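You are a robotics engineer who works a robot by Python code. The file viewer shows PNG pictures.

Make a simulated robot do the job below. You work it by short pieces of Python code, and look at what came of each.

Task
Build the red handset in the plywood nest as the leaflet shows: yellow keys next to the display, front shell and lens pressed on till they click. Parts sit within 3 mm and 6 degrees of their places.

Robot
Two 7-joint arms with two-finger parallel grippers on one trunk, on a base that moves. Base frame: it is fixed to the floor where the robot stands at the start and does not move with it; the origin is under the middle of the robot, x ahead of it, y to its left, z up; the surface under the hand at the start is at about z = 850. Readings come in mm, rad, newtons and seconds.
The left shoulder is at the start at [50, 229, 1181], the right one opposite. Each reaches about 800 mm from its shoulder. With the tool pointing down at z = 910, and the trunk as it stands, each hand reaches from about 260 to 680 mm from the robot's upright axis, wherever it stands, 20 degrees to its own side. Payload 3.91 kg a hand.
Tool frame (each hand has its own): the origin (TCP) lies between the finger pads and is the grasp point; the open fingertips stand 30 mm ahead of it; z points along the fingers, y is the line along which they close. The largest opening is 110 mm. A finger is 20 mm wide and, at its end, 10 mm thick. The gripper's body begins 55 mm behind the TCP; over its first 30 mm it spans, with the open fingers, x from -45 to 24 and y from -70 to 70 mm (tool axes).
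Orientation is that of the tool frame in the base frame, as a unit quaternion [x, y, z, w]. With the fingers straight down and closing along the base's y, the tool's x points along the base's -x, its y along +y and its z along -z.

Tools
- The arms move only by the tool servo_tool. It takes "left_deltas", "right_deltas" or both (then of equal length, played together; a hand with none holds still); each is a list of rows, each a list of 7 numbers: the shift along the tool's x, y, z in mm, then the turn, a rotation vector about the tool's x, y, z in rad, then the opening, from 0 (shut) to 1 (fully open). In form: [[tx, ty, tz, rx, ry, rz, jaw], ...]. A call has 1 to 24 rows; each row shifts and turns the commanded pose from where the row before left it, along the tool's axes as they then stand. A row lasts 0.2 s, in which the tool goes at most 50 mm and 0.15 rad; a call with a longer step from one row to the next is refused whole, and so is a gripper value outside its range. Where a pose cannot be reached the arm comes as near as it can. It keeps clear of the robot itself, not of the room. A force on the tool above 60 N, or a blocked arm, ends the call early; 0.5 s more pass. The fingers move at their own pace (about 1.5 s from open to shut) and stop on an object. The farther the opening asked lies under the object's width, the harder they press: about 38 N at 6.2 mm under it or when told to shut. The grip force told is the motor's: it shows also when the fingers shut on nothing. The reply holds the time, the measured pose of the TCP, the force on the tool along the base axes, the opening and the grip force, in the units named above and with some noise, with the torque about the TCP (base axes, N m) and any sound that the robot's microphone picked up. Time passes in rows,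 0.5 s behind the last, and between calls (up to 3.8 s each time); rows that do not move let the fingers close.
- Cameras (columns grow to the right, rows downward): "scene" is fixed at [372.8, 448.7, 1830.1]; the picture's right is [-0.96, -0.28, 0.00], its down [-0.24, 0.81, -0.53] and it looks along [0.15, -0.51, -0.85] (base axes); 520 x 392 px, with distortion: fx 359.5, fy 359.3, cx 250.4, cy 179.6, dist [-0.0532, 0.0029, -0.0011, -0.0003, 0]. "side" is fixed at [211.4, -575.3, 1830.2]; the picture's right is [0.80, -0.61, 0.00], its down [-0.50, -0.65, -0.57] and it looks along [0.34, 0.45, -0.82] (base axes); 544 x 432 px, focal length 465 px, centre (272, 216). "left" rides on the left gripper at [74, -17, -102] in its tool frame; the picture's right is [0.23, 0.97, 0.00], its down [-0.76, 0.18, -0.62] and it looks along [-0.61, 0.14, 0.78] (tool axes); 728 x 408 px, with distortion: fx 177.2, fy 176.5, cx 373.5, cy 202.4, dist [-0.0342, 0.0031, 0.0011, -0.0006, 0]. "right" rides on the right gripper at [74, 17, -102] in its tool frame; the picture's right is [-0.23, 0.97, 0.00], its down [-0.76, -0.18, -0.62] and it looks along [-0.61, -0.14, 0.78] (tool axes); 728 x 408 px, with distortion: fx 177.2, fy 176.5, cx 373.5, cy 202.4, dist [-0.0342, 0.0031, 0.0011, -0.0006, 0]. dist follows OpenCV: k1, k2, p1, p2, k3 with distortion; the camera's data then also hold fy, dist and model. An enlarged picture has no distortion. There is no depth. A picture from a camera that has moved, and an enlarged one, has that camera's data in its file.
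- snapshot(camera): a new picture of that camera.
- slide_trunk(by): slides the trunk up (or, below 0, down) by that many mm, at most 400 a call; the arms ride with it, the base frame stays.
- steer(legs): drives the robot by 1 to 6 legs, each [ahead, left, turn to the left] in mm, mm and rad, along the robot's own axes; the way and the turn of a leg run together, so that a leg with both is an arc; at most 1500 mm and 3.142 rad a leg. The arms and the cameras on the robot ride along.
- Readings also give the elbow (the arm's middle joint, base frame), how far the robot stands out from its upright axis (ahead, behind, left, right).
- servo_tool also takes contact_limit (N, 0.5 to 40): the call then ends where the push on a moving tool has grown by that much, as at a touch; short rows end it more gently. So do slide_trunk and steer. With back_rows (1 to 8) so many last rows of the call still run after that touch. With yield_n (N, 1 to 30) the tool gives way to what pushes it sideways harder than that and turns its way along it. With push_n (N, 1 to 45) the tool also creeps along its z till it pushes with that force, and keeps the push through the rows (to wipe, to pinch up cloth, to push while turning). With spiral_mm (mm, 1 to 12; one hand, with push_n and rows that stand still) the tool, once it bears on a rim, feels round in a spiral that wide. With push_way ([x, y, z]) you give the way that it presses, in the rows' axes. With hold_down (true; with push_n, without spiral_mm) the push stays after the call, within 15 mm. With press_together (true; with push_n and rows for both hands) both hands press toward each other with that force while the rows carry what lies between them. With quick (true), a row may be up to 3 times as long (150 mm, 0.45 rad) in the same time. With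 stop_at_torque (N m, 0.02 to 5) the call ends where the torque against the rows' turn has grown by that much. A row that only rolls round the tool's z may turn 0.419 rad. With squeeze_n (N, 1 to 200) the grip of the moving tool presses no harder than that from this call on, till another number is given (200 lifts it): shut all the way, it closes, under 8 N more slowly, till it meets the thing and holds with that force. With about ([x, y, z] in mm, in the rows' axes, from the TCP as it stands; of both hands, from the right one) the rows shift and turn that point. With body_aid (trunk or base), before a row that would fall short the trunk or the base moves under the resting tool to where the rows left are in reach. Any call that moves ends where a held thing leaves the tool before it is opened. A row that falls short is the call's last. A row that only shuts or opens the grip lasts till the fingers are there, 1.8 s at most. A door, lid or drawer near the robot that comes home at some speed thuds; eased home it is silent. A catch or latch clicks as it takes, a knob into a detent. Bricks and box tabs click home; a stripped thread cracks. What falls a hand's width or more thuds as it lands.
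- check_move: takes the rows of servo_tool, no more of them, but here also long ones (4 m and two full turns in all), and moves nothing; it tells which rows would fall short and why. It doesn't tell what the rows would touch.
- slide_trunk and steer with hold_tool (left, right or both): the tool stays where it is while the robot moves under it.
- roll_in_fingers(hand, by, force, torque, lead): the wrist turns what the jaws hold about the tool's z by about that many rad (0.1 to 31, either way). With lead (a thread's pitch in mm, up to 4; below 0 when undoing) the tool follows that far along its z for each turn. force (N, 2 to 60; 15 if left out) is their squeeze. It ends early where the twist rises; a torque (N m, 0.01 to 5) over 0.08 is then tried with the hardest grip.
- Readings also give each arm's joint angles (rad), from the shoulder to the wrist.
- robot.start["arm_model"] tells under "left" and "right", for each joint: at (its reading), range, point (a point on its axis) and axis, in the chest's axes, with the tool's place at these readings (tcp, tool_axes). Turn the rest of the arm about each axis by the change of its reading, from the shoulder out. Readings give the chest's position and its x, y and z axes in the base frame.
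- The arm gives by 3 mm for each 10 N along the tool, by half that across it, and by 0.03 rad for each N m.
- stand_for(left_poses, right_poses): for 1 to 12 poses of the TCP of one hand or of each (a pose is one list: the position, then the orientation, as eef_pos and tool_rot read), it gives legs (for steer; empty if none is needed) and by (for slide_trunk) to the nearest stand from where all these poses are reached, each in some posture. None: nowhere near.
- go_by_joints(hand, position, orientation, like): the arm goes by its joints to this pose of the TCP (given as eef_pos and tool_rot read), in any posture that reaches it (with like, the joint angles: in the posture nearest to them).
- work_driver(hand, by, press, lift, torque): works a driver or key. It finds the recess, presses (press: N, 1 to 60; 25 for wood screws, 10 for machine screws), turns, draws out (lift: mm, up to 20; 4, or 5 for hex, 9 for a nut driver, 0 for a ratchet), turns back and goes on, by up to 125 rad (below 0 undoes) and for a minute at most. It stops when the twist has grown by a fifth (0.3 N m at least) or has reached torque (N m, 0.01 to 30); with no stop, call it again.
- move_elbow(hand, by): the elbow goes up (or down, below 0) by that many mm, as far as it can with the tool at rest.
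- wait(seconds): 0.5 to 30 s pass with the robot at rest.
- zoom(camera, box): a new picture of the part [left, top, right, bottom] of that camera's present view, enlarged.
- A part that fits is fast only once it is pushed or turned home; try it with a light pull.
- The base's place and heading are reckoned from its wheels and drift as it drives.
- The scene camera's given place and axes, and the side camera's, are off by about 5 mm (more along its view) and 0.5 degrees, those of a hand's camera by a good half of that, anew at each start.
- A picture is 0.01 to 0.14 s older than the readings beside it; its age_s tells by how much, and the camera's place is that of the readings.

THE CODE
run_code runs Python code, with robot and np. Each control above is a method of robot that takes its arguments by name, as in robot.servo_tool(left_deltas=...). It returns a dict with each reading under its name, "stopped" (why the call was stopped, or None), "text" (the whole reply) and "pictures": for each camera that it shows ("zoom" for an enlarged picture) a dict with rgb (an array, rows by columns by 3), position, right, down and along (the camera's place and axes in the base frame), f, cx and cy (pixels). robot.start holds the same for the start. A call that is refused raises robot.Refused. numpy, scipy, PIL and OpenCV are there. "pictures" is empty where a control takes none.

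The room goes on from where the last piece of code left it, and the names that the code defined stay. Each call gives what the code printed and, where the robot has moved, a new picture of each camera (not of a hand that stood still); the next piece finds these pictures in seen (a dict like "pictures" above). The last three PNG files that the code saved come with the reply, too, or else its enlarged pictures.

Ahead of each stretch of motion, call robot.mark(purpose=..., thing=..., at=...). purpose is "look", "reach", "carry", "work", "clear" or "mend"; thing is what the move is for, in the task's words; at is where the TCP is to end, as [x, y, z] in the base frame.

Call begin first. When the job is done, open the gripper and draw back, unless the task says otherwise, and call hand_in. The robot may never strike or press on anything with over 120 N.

Request:
begin()

```text
The code runs in /workdir/runs/start0.
time_s: 0.0
left_eef_pos: [413.4, 40.7, 1102.7]
left_tool_rot: [0.0, 1.0, 0.0, 0.0]
left_ft_force: [0.3, -0.2, -0.6]
left_torque: [-0.06, 0.01, -0.01]
left_grip_width: 110.0
left_finger_force: 0.1
left_joint angles: [1.773, 0.386, -1.459, 1.735, -1.353, 1.723, -1.765]
left_elbow: [337.8, 326.4, 1239.3]
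right_eef_pos: [387.3, -283.3, 1116.2]
right_tool_rot: [0.0, 1.0, 0.0, 0.0]
right_ft_force: [-0.1, 0.4, -0.4]
right_torque: [0.04, -0.03, 0.03]
right_grip_width: 110.1
right_finger_force: 0.0
right_joint angles: [-0.412, 2.286, 0.536, 1.993, -0.967, 1.33, -2.456]
right_elbow: [153.0, -452.9, 1366.4]
trunk travel left (down, up): [-401.0, 102.0]
robot x, y, heading: [3.5, -2.2, 0.002]
stands out: [459.0, 295.0, 384.0, 531.0]
chest position: [0.8, 0.8, 1180.9]
chest axes: [[1.0, 0.0, 0.0], [0.0, 1.0, 0.0], [0.0, 0.0, 1.0]]
at 0 s; pictures: scene, right, left, side
```

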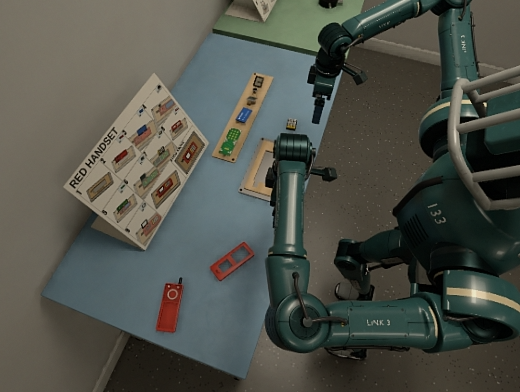

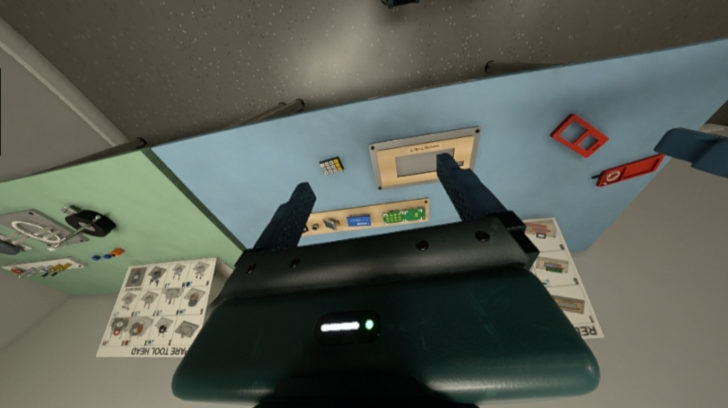

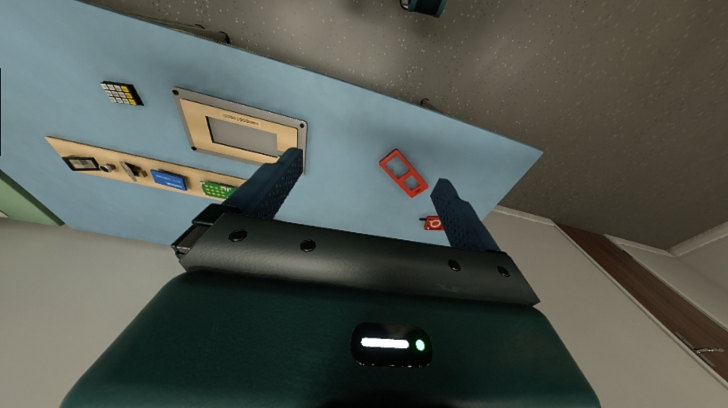

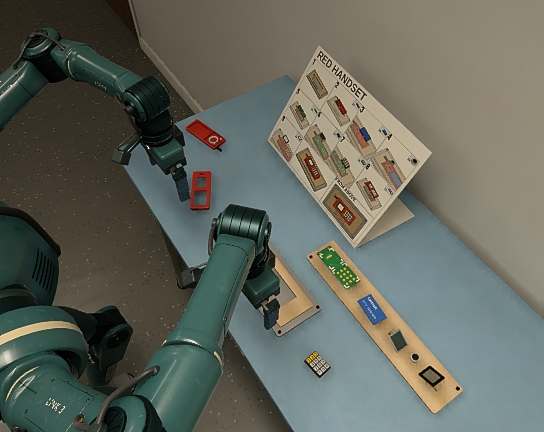

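```python
from PIL import Image
import cv2
def sv(p,name,scale=1):
    im=Image.fromarray(np.asarray(p['rgb']).astype(np.uint8))
    if scale!=1: im=im.resize((int(im.width*scale),int(im.height*scale)),Image.LANCZOS)
    im.save(name)
def Z(cam,box,name=None):
    r=robot.zoom(camera=cam,box=box); p=r['pictures']['zoom']
    if name: sv(p,name)
    return p
a=Z('side',[260,35,440,255],'a.png')
b=Z('scene',[55,65,215,255],'b.png')
c=Z('side',[265,230,475,425],'c.png')
print({k:(v if k!='rgb' else v.shape) for k,v in a.items()})
print(robot.start.keys()); print(robot.start['arm_model'])
```

```text
{'position': array([ 211.4, -575.3, 1830.2]), 'right': array([ 0.7955, -0.606 ,  0.    ]), 'down': array([-0.4986, -0.6545, -0.5683]), 'along': array([ 0.3444,  0.452 , -0.8228]), 'f': 913.3, 'cx': 118.8, 'cy': 355.4, 'age_s': 0.047, 'rgb': (432, 544, 3)}
dict_keys(['stopped', 'text', 'time_s', 'left_eef_pos', 'left_tool_rot', 'left_ft_force', 'left_torque', 'left_grip_width', 'left_finger_force', 'left_joint angles', 'left_elbow', 'right_eef_pos', 'right_tool_rot', 'right_ft_force', 'right_torque', 'right_grip_width', 'right_finger_force', 'right_joint angles', 'right_elbow', 'trunk travel left (down, up)', 'robot x, y, heading', 'stands out', 'chest position', 'chest axes', 'pictures', 'arm_model'])
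{'left': {'at': [1.77395, 0.38554, -1.45927, 1.73468, -1.35193, 1.72264, -1.7654], 'range': [[-1.15192, 2.96706], [-0.40143, 2.56563], [-2.56563, 2.56563], [0.03491, 2.51327], [-2.86234, 2.86234], [-2.00713, 2.00713], [-3.00197, 3.00197]], 'point': [[50.0, 164.6, 0.0], [50.0, 229.0, 0.0], [134.4, 264.0, 17.4], [338.2, 327.2, 61.7], [375.6, 238.5, 80.5], [414.5, 40.6, 111.4], [414.5, 40.6, 56.4]], 'axis': [[0.0, -1.0, 0.0], [-0.2018, 0.0, 0.9794], [-0.9075, -0.376, -0.187], [0.2415, -0.1032, -0.9649], [-0.1908, 0.9699, -0.1515], [0.9812, 0.193, 0.0], [0.0, 0.0003, 1.0]], 'slides': [False, False, False, False, False, False, False], 'tcp': [414.5, 40.6, -78.6], 'tool_axes': [[-1.0, 0.0003, 0.0], [0.0003, 1.0, -0.0003], [0.0, -0.0003, -1.0]]}, 'right': {'at': [-0.41207, 2.28568, 0.53599, 1.99334, -0.96674, 1.33012, -2.45603], 'range': [[-1.15192, 2.96706], [-0.40143, 2.56563], [-2.56563, 2.56563], [0.03491, 2.51327], [-2.86234, 2.86234], [-2.00713, 2.00713], [-3.00197, 3.00197]], 'point': [[50.0, -164.6, 0.0], [50.0, -229.0, 0.0], [74.4, -299.2, 55.9], [150.2, -456.4, 186.4], [234.9, -408.4, 174.6], [388.3, -282.9, 126.0], [388.3, -282.9, 71.0]], 'axis': [[0.0, -1.0, 0.0], [-0.9163, 0.0, 0.4004], [0.2625, -0.7551, 0.6007], [-0.2079, 0.5637, 0.7994], [0.7518, 0.6149, -0.2381], [-0.6331, 0.774, 0.0], [0.0002, 0.0002, -1.0]], 'slides': [False, False, False, False, False, False, False], 'tcp': [388.3, -282.9, -64.0], 'tool_axes': [[-1.0, 0.0, -0.0002], [0.0, 1.0, 0.0002], [0.0002, 0.0002, -1.0]]}}
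at 0 s; pictures: a.png, b.png, c.png
```

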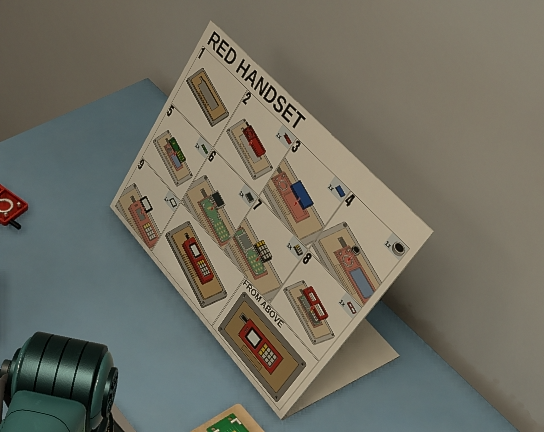

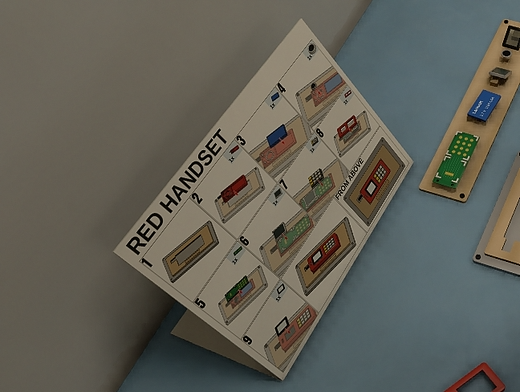

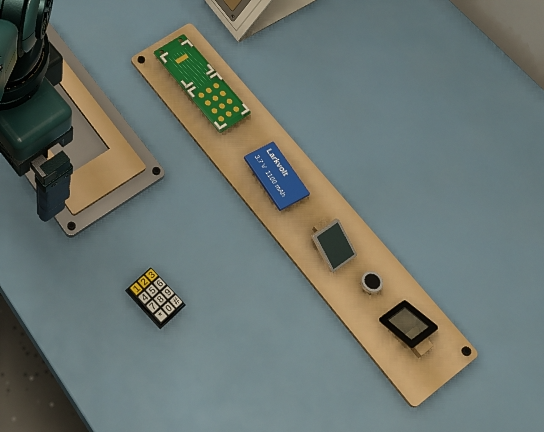

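```python
def proj(p,P):
    P=np.atleast_2d(np.asarray(P,float)); d=P-p['position']
    z=d@p['along']; x=d@p['right']/z; y=d@p['down']/z
    if p.get('dist') is not None and np.any(p['dist']):
        k1,k2,p1,p2,k3=p['dist']; r2=x*x+y*y; k=1+k1*r2+k2*r2**2+k3*r2**3
        x,y=x*k+2*p1*x*y+p2*(r2+2*x*x), y*k+p1*(r2+2*y*y)+2*p2*x*y
    return np.stack([p['f']*x+p['cx'],p.get('fy',p['f'])*y+p['cy']],-1)
def ray(p,uv):
    uv=np.asarray(uv,float)
    if p.get('dist') is not None and np.any(p['dist']):
        K=np.array([[p['f'],0,p['cx']],[0,p.get('fy',p['f']),p['cy']],[0,0,1]])
        x,y=cv2.undistortPointsIter(uv.reshape(1,1,2),K,np.array(p['dist'],float),None,None,(3,100,1e-9)).ravel()
    else:
        x=(uv[0]-p['cx'])/p['f']; y=(uv[1]-p['cy'])/p['f']
    d=p['along']+x*p['right']+y*p['down']; return d/np.linalg.norm(d)
def onz(p,uv,z):
    d=ray(p,uv); return p['position']+d*(z-p['position'][2])/d[2]
def tri(*obs):
    A=np.zeros((3,3));b=np.zeros(3)
    for p,uv in obs:
        d=ray(p,uv);M=np.eye(3)-np.outer(d,d);A+=M;b+=M@p['position']
    X=np.linalg.solve(A,b)
    return X,[float(np.linalg.norm(np.cross(X-p['position'],ray(p,uv)))) for p,uv in obs]
np.set_printoptions(precision=3,suppress=True,linewidth=160)
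TL,e=tri((a,(211,21)),(b,(113,250)));print(TL,e)
TR,e=tri((a,(434,232)),(b,(302,19)));print(TR,e)
BL,e=tri((a,(110,206)),(b,(283,379)));print(BL,e)
BR,e=tri((a,(282,418)),(b,(414,162)));print(BR,e)
def mosaic(cam,O,U,V,w,h,res,zoom=6):
    # plane points O+u*U+v*V, mm ; res px/mm
    base=robot.snapshot(camera=cam)['pictures'][cam]
    H,W=base['rgb'].shape[:2]
    uu,vv=np.meshgrid(np.arange(int(w*res))/res,np.arange(int(h*res))/res)
    P=O+uu[...,None]*U+vv[...,None]*V
    q=proj(base,P.reshape(-1,3))
    x0,y0=np.maximum(q.min(0)-2,0); x1,y1=np.minimum(q.max(0)+2,[W,H])
    bw,bh=W/zoom,H/zoom
    nx=max(1,int(np.ceil((x1-x0-bw)/(bw*.85)))+1); ny=max(1,int(np.ceil((y1-y0-bh)/(bh*.85)))+1)
    acc=np.zeros(P.shape);wt=np.zeros(P.shape[:2])
    for x in (np.linspace(x0,x1-bw,nx) if nx>1 else [np.clip((x0+x1-bw)/2,0,W-bw)]):
        for y in (np.linspace(y0,y1-bh,ny) if ny>1 else [np.clip((y0+y1-bh)/2,0,H-bh)]):
            if not np.any((q[:,0]>x)&(q[:,0]<x+bw)&(q[:,1]>y)&(q[:,1]<y+bh)): continue
            p=Z(cam,[int(x),int(y),int(x+bw),int(y+bh)])
            m=proj(p,P.reshape(-1,3)).reshape(P.shape[0],P.shape[1],2).astype(np.float32)
            im=cv2.remap(p['rgb'].astype(np.float32),m[...,0],m[...,1],cv2.INTER_CUBIC)
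            hh,ww=p['rgb'].shape[:2]
            w_=np.clip(np.minimum(np.minimum(m[...,0]-2,ww-3-m[...,0]),np.minimum(m[...,1]-2,hh-3-m[...,1])),0,40)
            acc+=im*w_[...,None];wt+=w_
    return np.clip(acc/np.maximum(wt,1e-6)[...,None],0,255).astype(np.uint8)
U=(TR-TL);w=np.linalg.norm(U);U/=w;V=BL-TL;h=np.linalg.norm(V);V/=h
print(w,h)
L1=mosaic('side',TL,U,V,w,h,4)
L2=mosaic('scene',TL,U,V,w,h,4)
Image.fromarray(np.clip(L1*1.5,0,255).astype(np.uint8)).save('L1.png');Image.fromarray(np.clip(L2*1.6,0,255).astype(np.uint8)).save('L2.png')
```

```text
[ 917.09   157.737 1115.25 ] [0.426333919924893, 0.42633391992471104]
[ 868.536 -257.988 1115.576] [0.2214671930970441, 0.22146719309706112]
[765.628 174.344 861.498] [0.8568750962695887, 0.8568750962694409]
[ 718.706 -239.399  861.605] [1.0346482585348407, 1.0346482585350065]
418.5512085947349 295.98388249710985
at 0 s; pictures: L1.png, L2.png
```

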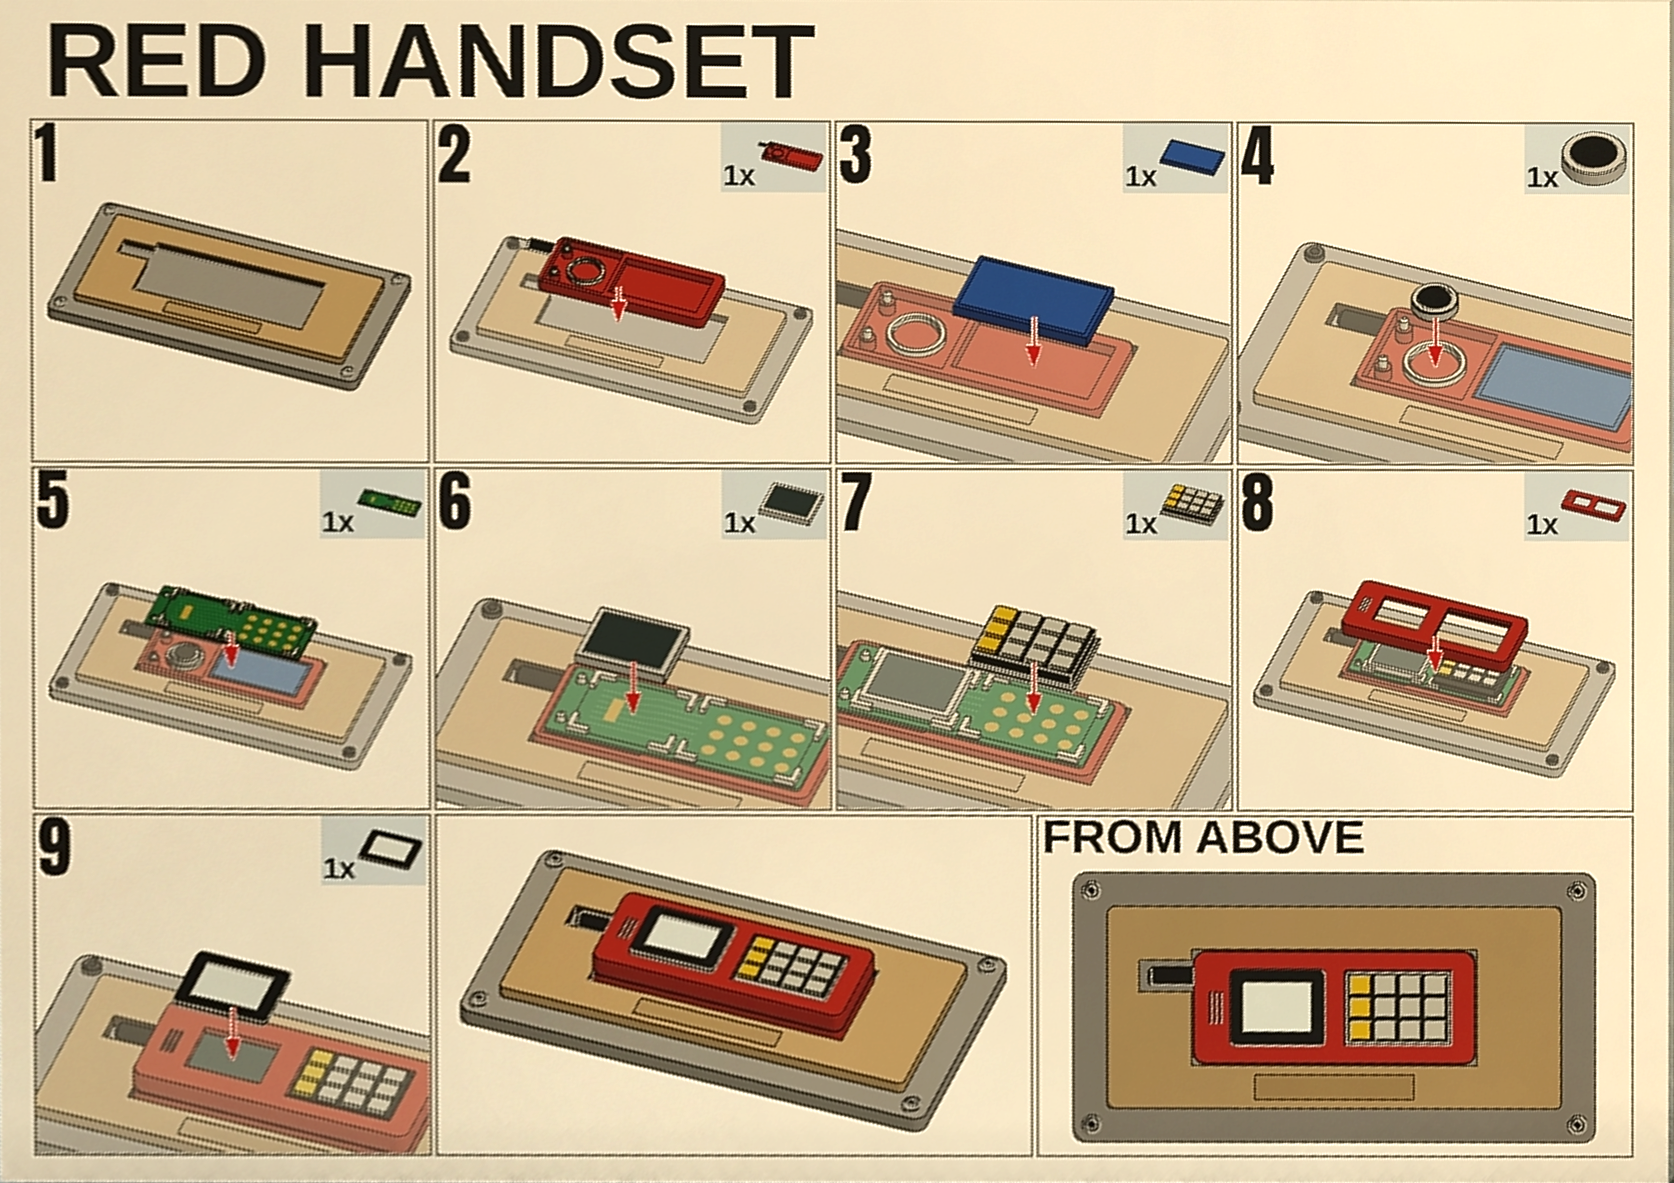

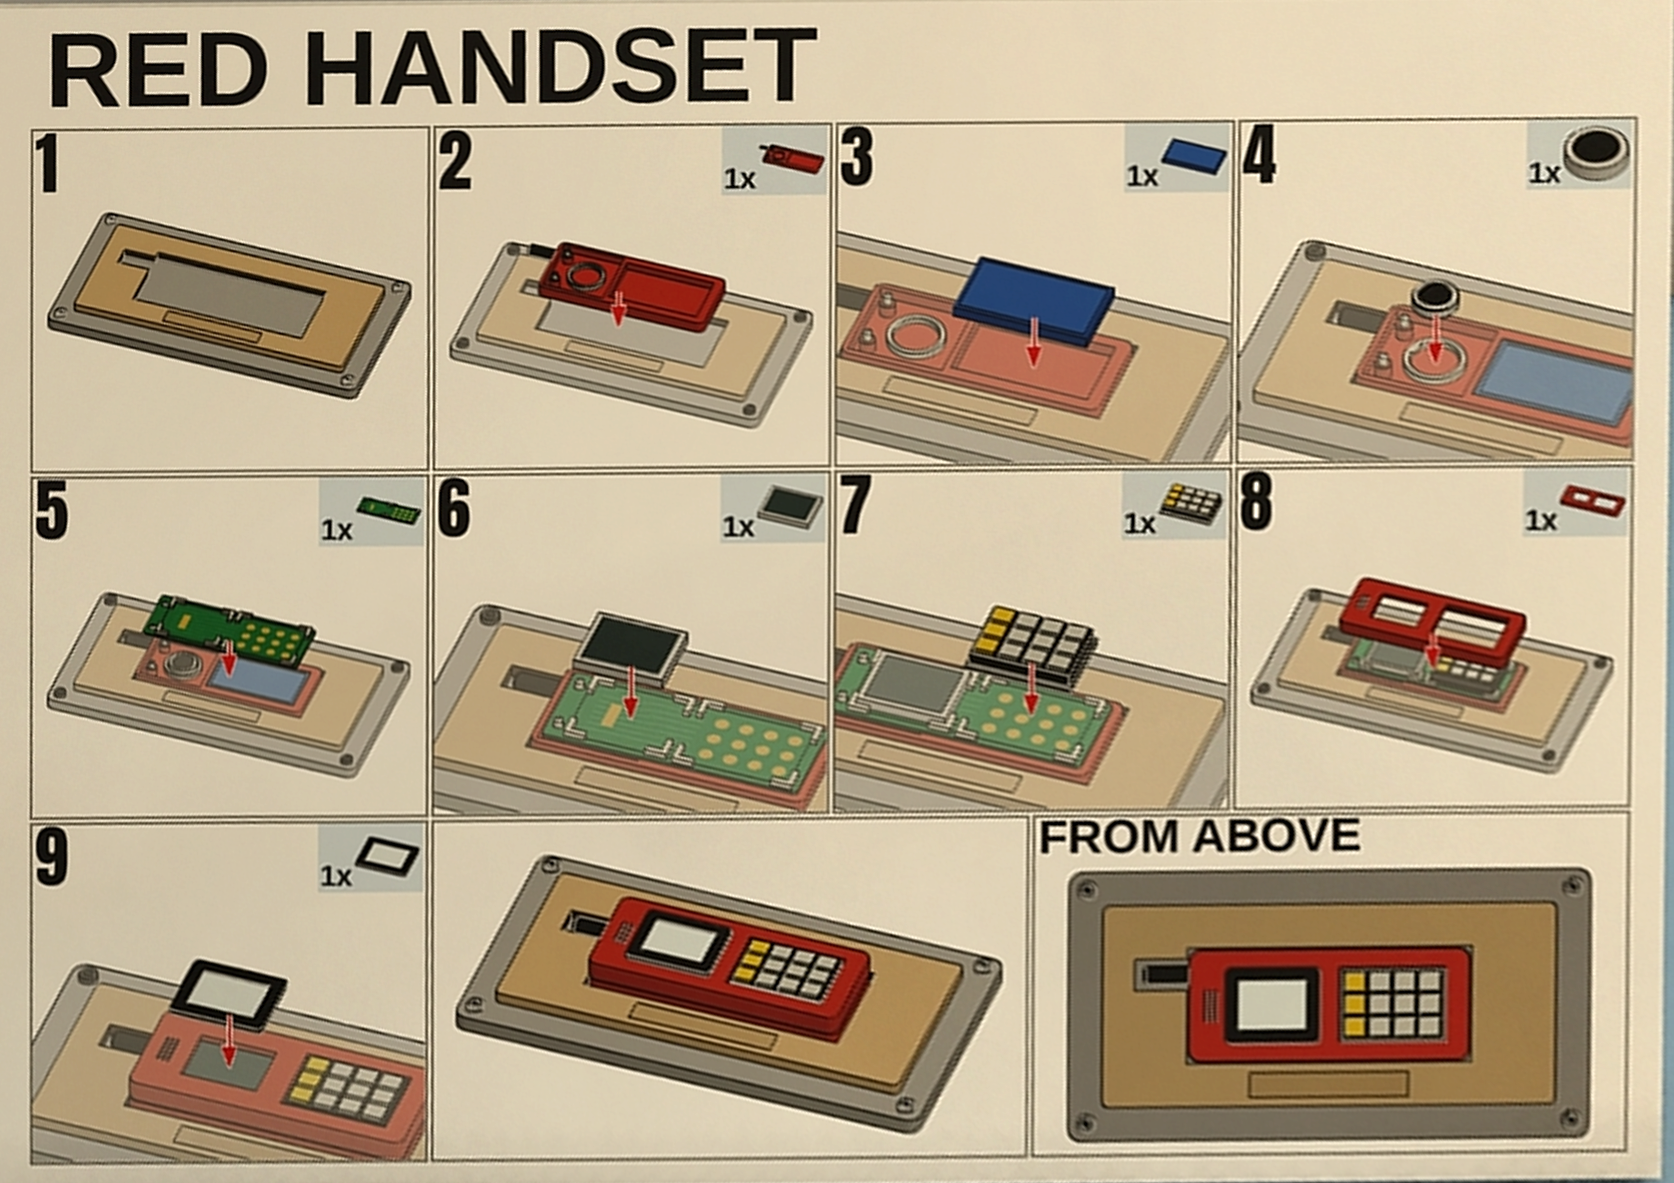

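```python
def ZP(cam,P,zoom=6,name=None):
    base=robot.snapshot(camera=cam)['pictures'][cam]
    H,W=base['rgb'].shape[:2]; u,v=proj(base,P)[0]; bw,bh=W/zoom,H/zoom
    x=np.clip(u-bw/2,0,W-bw);y=np.clip(v-bh/2,0,H-bh)
    return Z(cam,[int(x),int(y),int(x+bw),int(y+bh)],name)
def sheet(ps,name,scale=1.5,cols=2,gain=1.0):
    ims=[cv2.resize(np.asarray(p['rgb'] if isinstance(p,dict) else p),None,fx=scale,fy=scale,interpolation=cv2.INTER_CUBIC) for p in ps]
    H=max(i.shape[0] for i in ims);W=max(i.shape[1] for i in ims);rows=-(-len(ims)//cols)
    o=np.zeros((rows*H,cols*W,3),np.uint8)
    for k,i in enumerate(ims): o[k//cols*H:k//cols*H+i.shape[0],k%cols*W:k%cols*W+i.shape[1]]=np.clip(i*gain,0,255)
    Image.fromarray(o).save(name)
S=robot.start['pictures']
print({k:(v if k!='rgb' else v.shape) for k,v in S['left'].items()})
pos={}
for n,uv in dict(back=(206,134),front=(201,190),pcb=(338,267),bat=(372,309),disp=(398,341),spk=(415,357),lens=(431,376),key=(317,364)).items():
    pos[n]=onz(S['side'],uv,865);print(n,pos[n])
def ortho(cam,c,z,w,h,res,zoom=6):
    # picture: up = +x, right = -y
    O=np.array([c[0]+h/2,c[1]+w/2,z]);return mosaic(cam,O,np.array([0,-1.,0]),np.array([-1.,0,0]),w,h,res,zoom)
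for cam in ['side','scene']:
    Image.fromarray(np.clip(ortho(cam,(540,-50),855,900,380,2)*1.3,0,255).astype(np.uint8)).save(cam+'_o.png')
Image.fromarray(np.vstack([ortho(cam,(540,-50),855,900,380,2) for cam in ['left','right']])).save('h_o.png')
```

```text
{'position': array([ 339.6,   25. , 1205. ]), 'right': array([-0.227,  0.974,  0.   ]), 'down': array([0.762, 0.178, 0.623]), 'along': array([ 0.607,  0.141, -0.782]), 'f': 177.2, 'cx': 373.5, 'cy': 202.4, 'fy': 176.5, 'dist': array([-0.034,  0.003,  0.001, -0.001,  0.   ]), 'model': 'radial', 'age_s': 0.031, 'rgb': (408, 728, 3)}
back [638.058 297.443 865.   ]
front [517.464 133.743 865.   ]
pcb [ 650.44  -254.441  865.   ]
bat [ 639.91  -378.605  865.   ]
disp [ 632.793 -464.56   865.   ]
spk [ 636.08 -510.06  865.  ]
lens [ 633.03 -556.65  865.  ]
key [ 464.046 -397.291  865.   ]
at 0 s; pictures: side_o.png, scene_o.png, h_o.png
```

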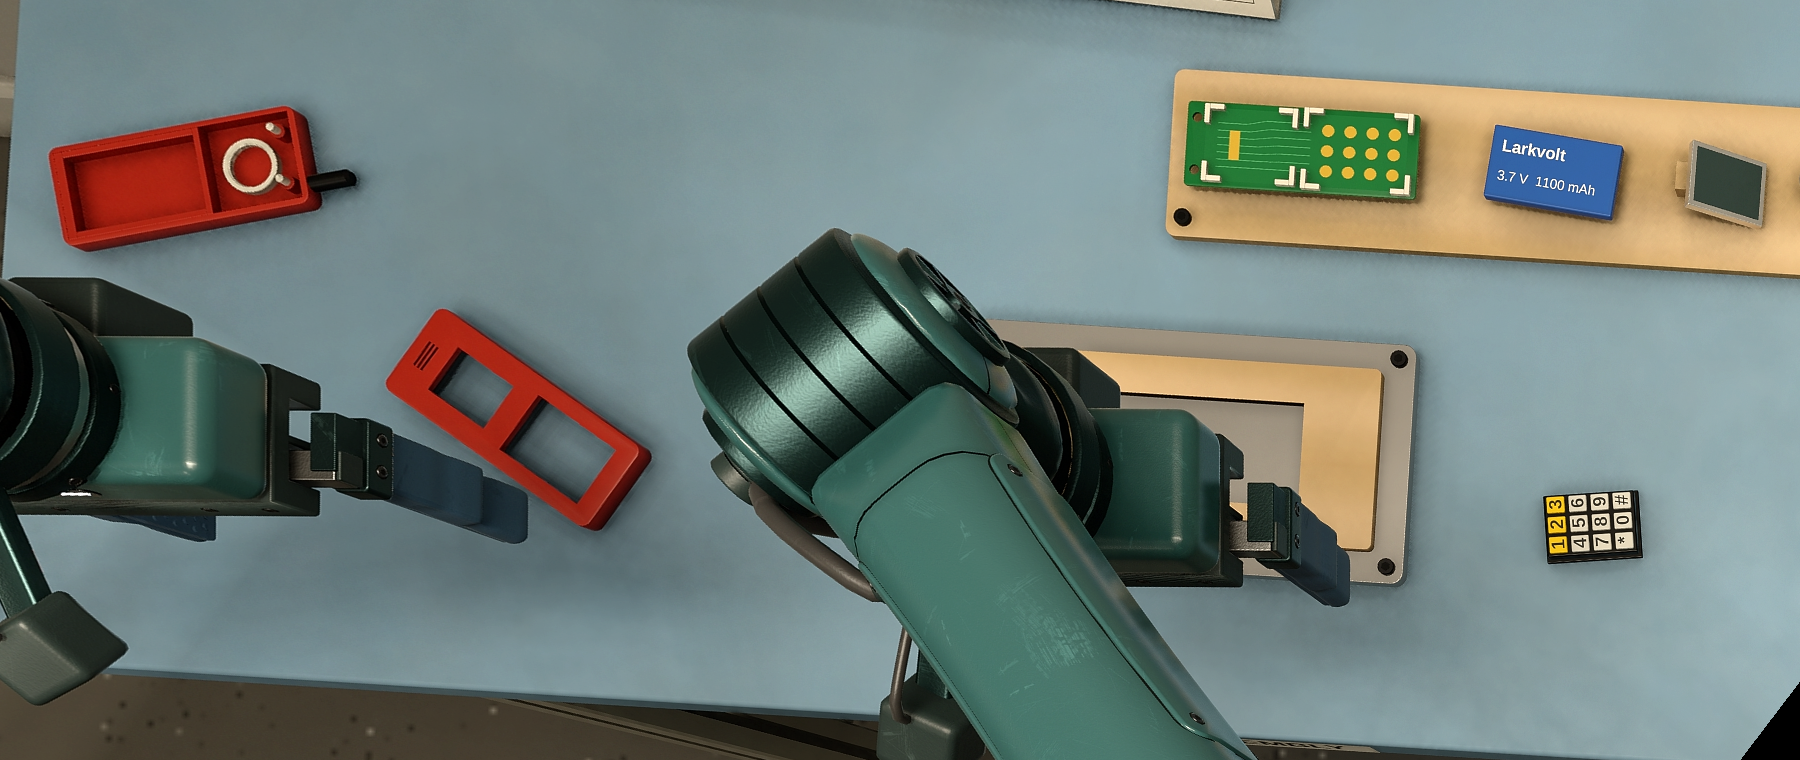

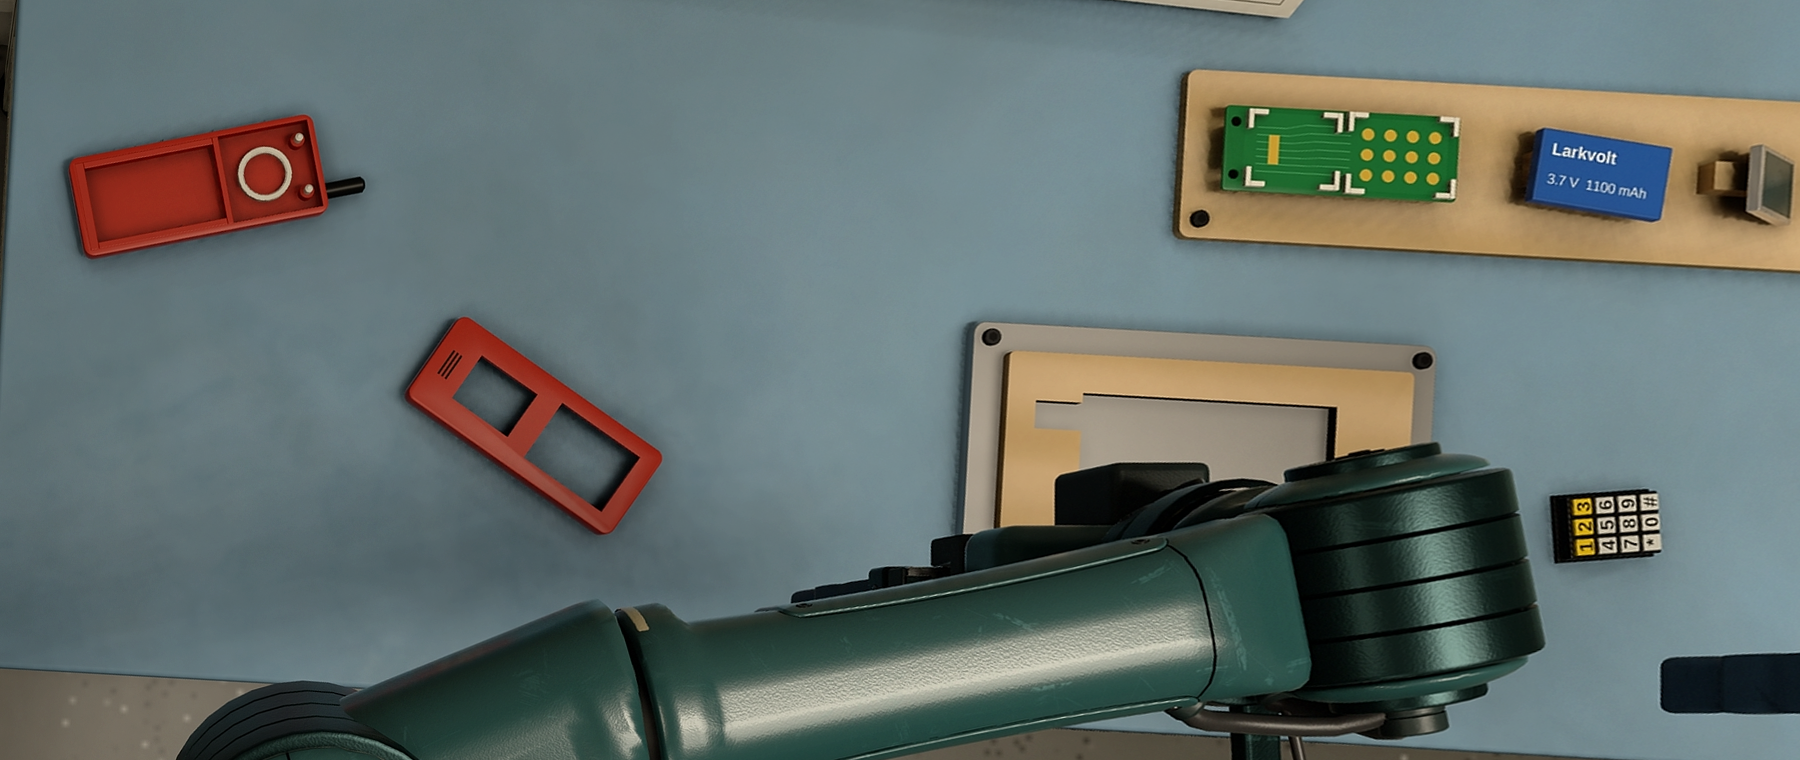

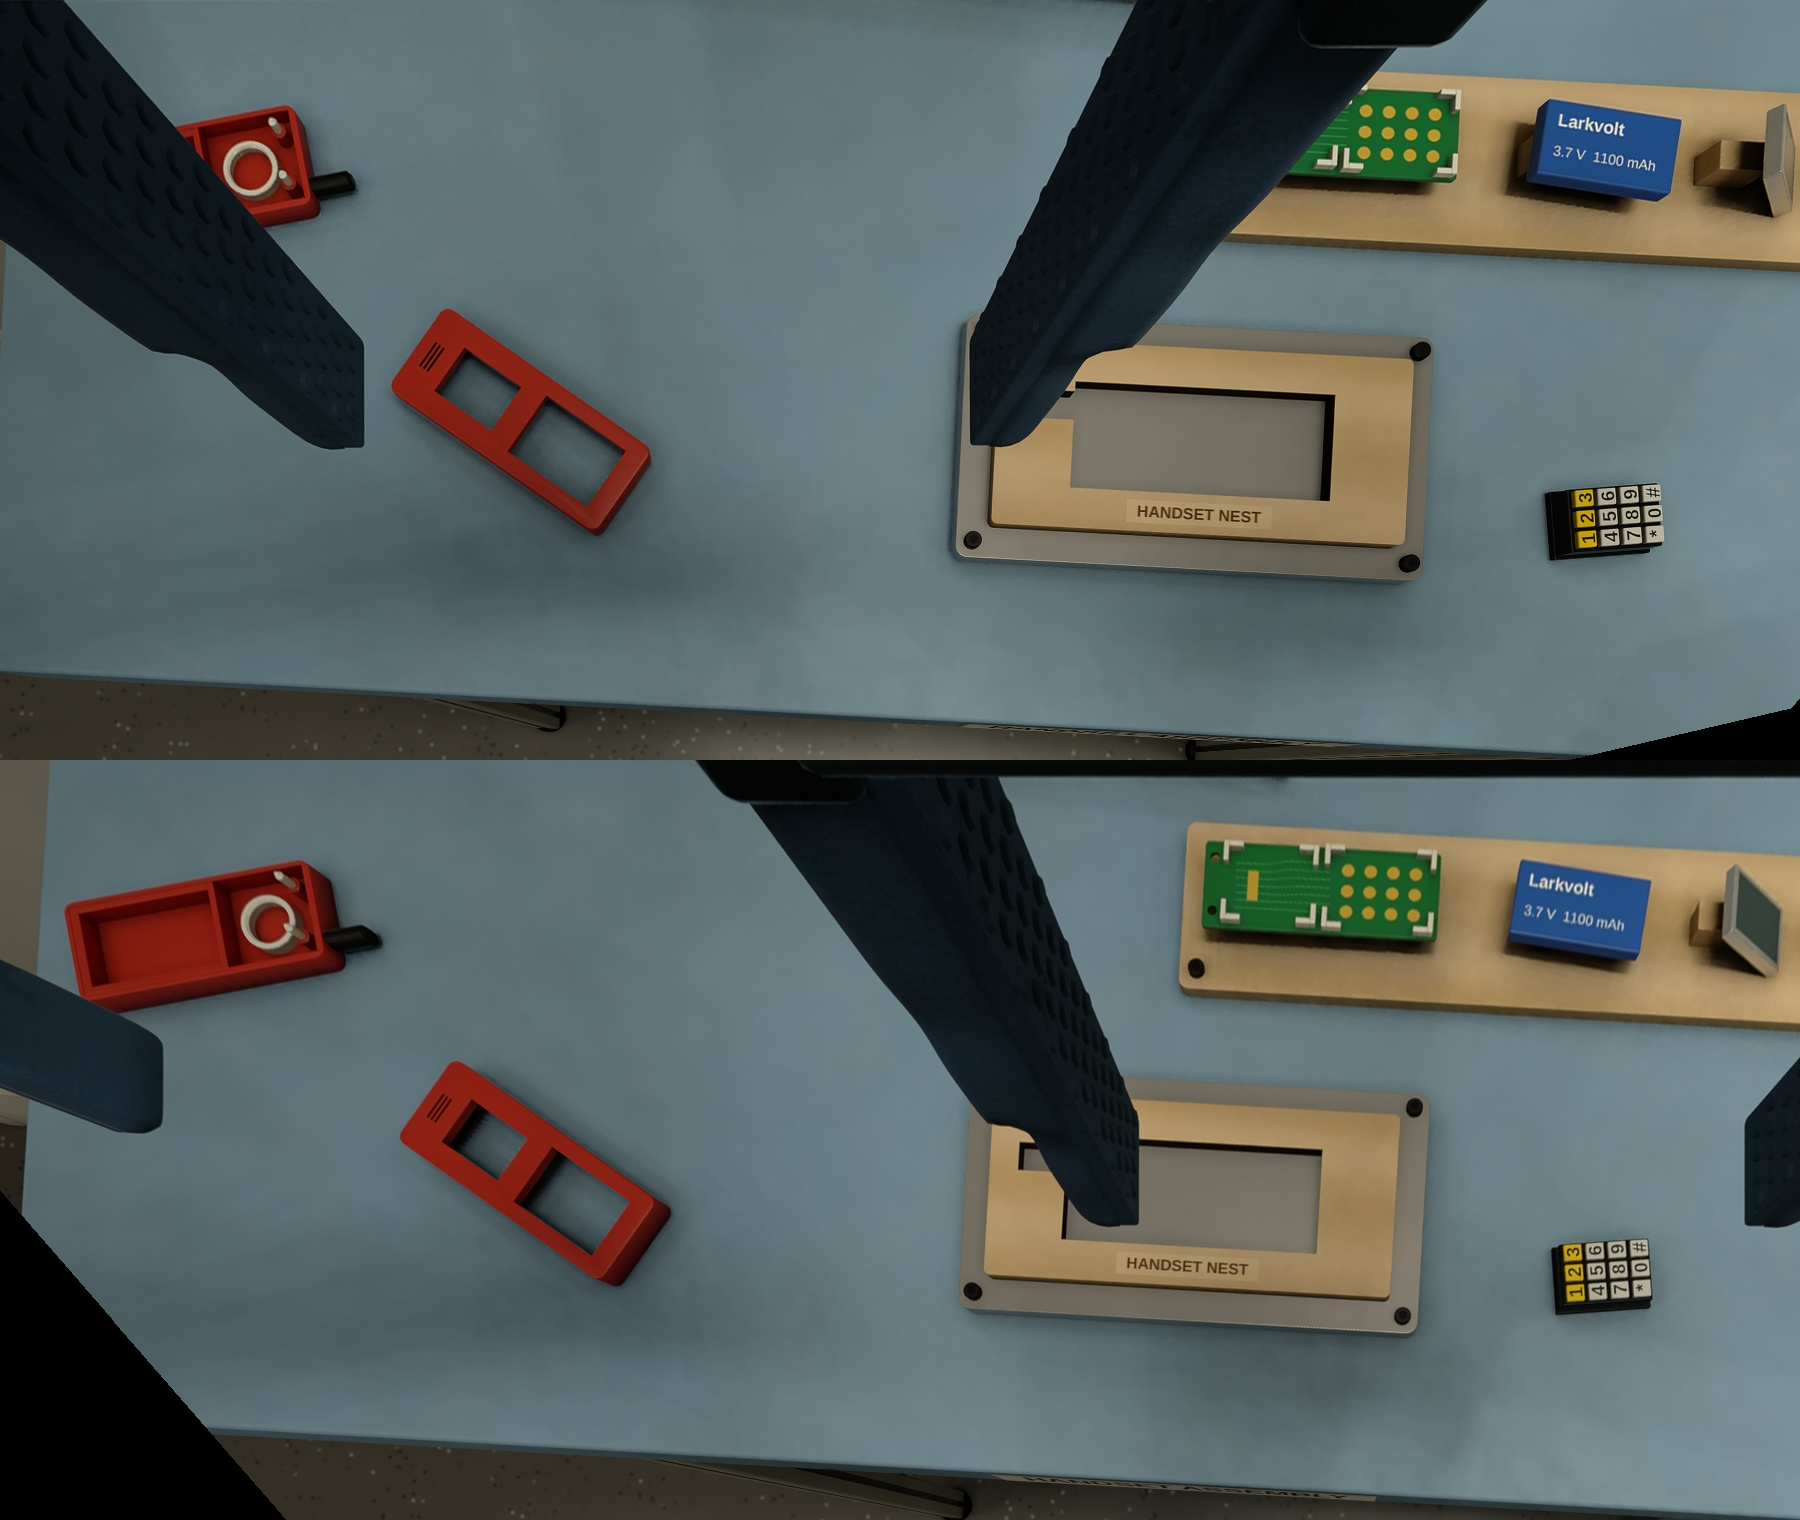

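```python
cams=['side','scene','left','right']
def ZP(cam,P,zoom=6,name=None):
    base=robot.snapshot(camera=cam)['pictures'][cam]
    H,W=base['rgb'].shape[:2]; u,v=proj(base,P)[0]; bw,bh=W/zoom,H/zoom
    x=np.clip(u-bw/2,0,W-bw);y=np.clip(v-bh/2,0,H-bh)
    p=Z(cam,[int(x),int(y),int(x+bw),int(y+bh)],name); p['cam']=cam; return p
D={c:ZP(c,[628,-480,875]) for c in cams}
Ln={c:ZP(c,[628,-545,875]) for c in cams}
Pb={c:ZP(c,[640,-310,875],5) for c in cams}
sheet(list(D.values()),'a.png',1.3,gain=1.4);sheet(list(Ln.values()),'b.png',1.3,gain=1.4);sheet(list(Pb.values()),'c.png',1.3,gain=1.4)
print({k:(v if k!='rgb' else v.shape) for k,v in D['left'].items()})
```

```text
{'position': array([ 339.6,   25. , 1205. ]), 'right': array([-0.227,  0.974,  0.   ]), 'down': array([0.762, 0.178, 0.623]), 'along': array([ 0.607,  0.141, -0.782]), 'f': 897.1, 'cx': 1756.5, 'cy': 398.3, 'age_s': 0.031, 'rgb': (409, 728, 3), 'cam': 'left'}
at 0 s; pictures: a.png, b.png, c.png
```

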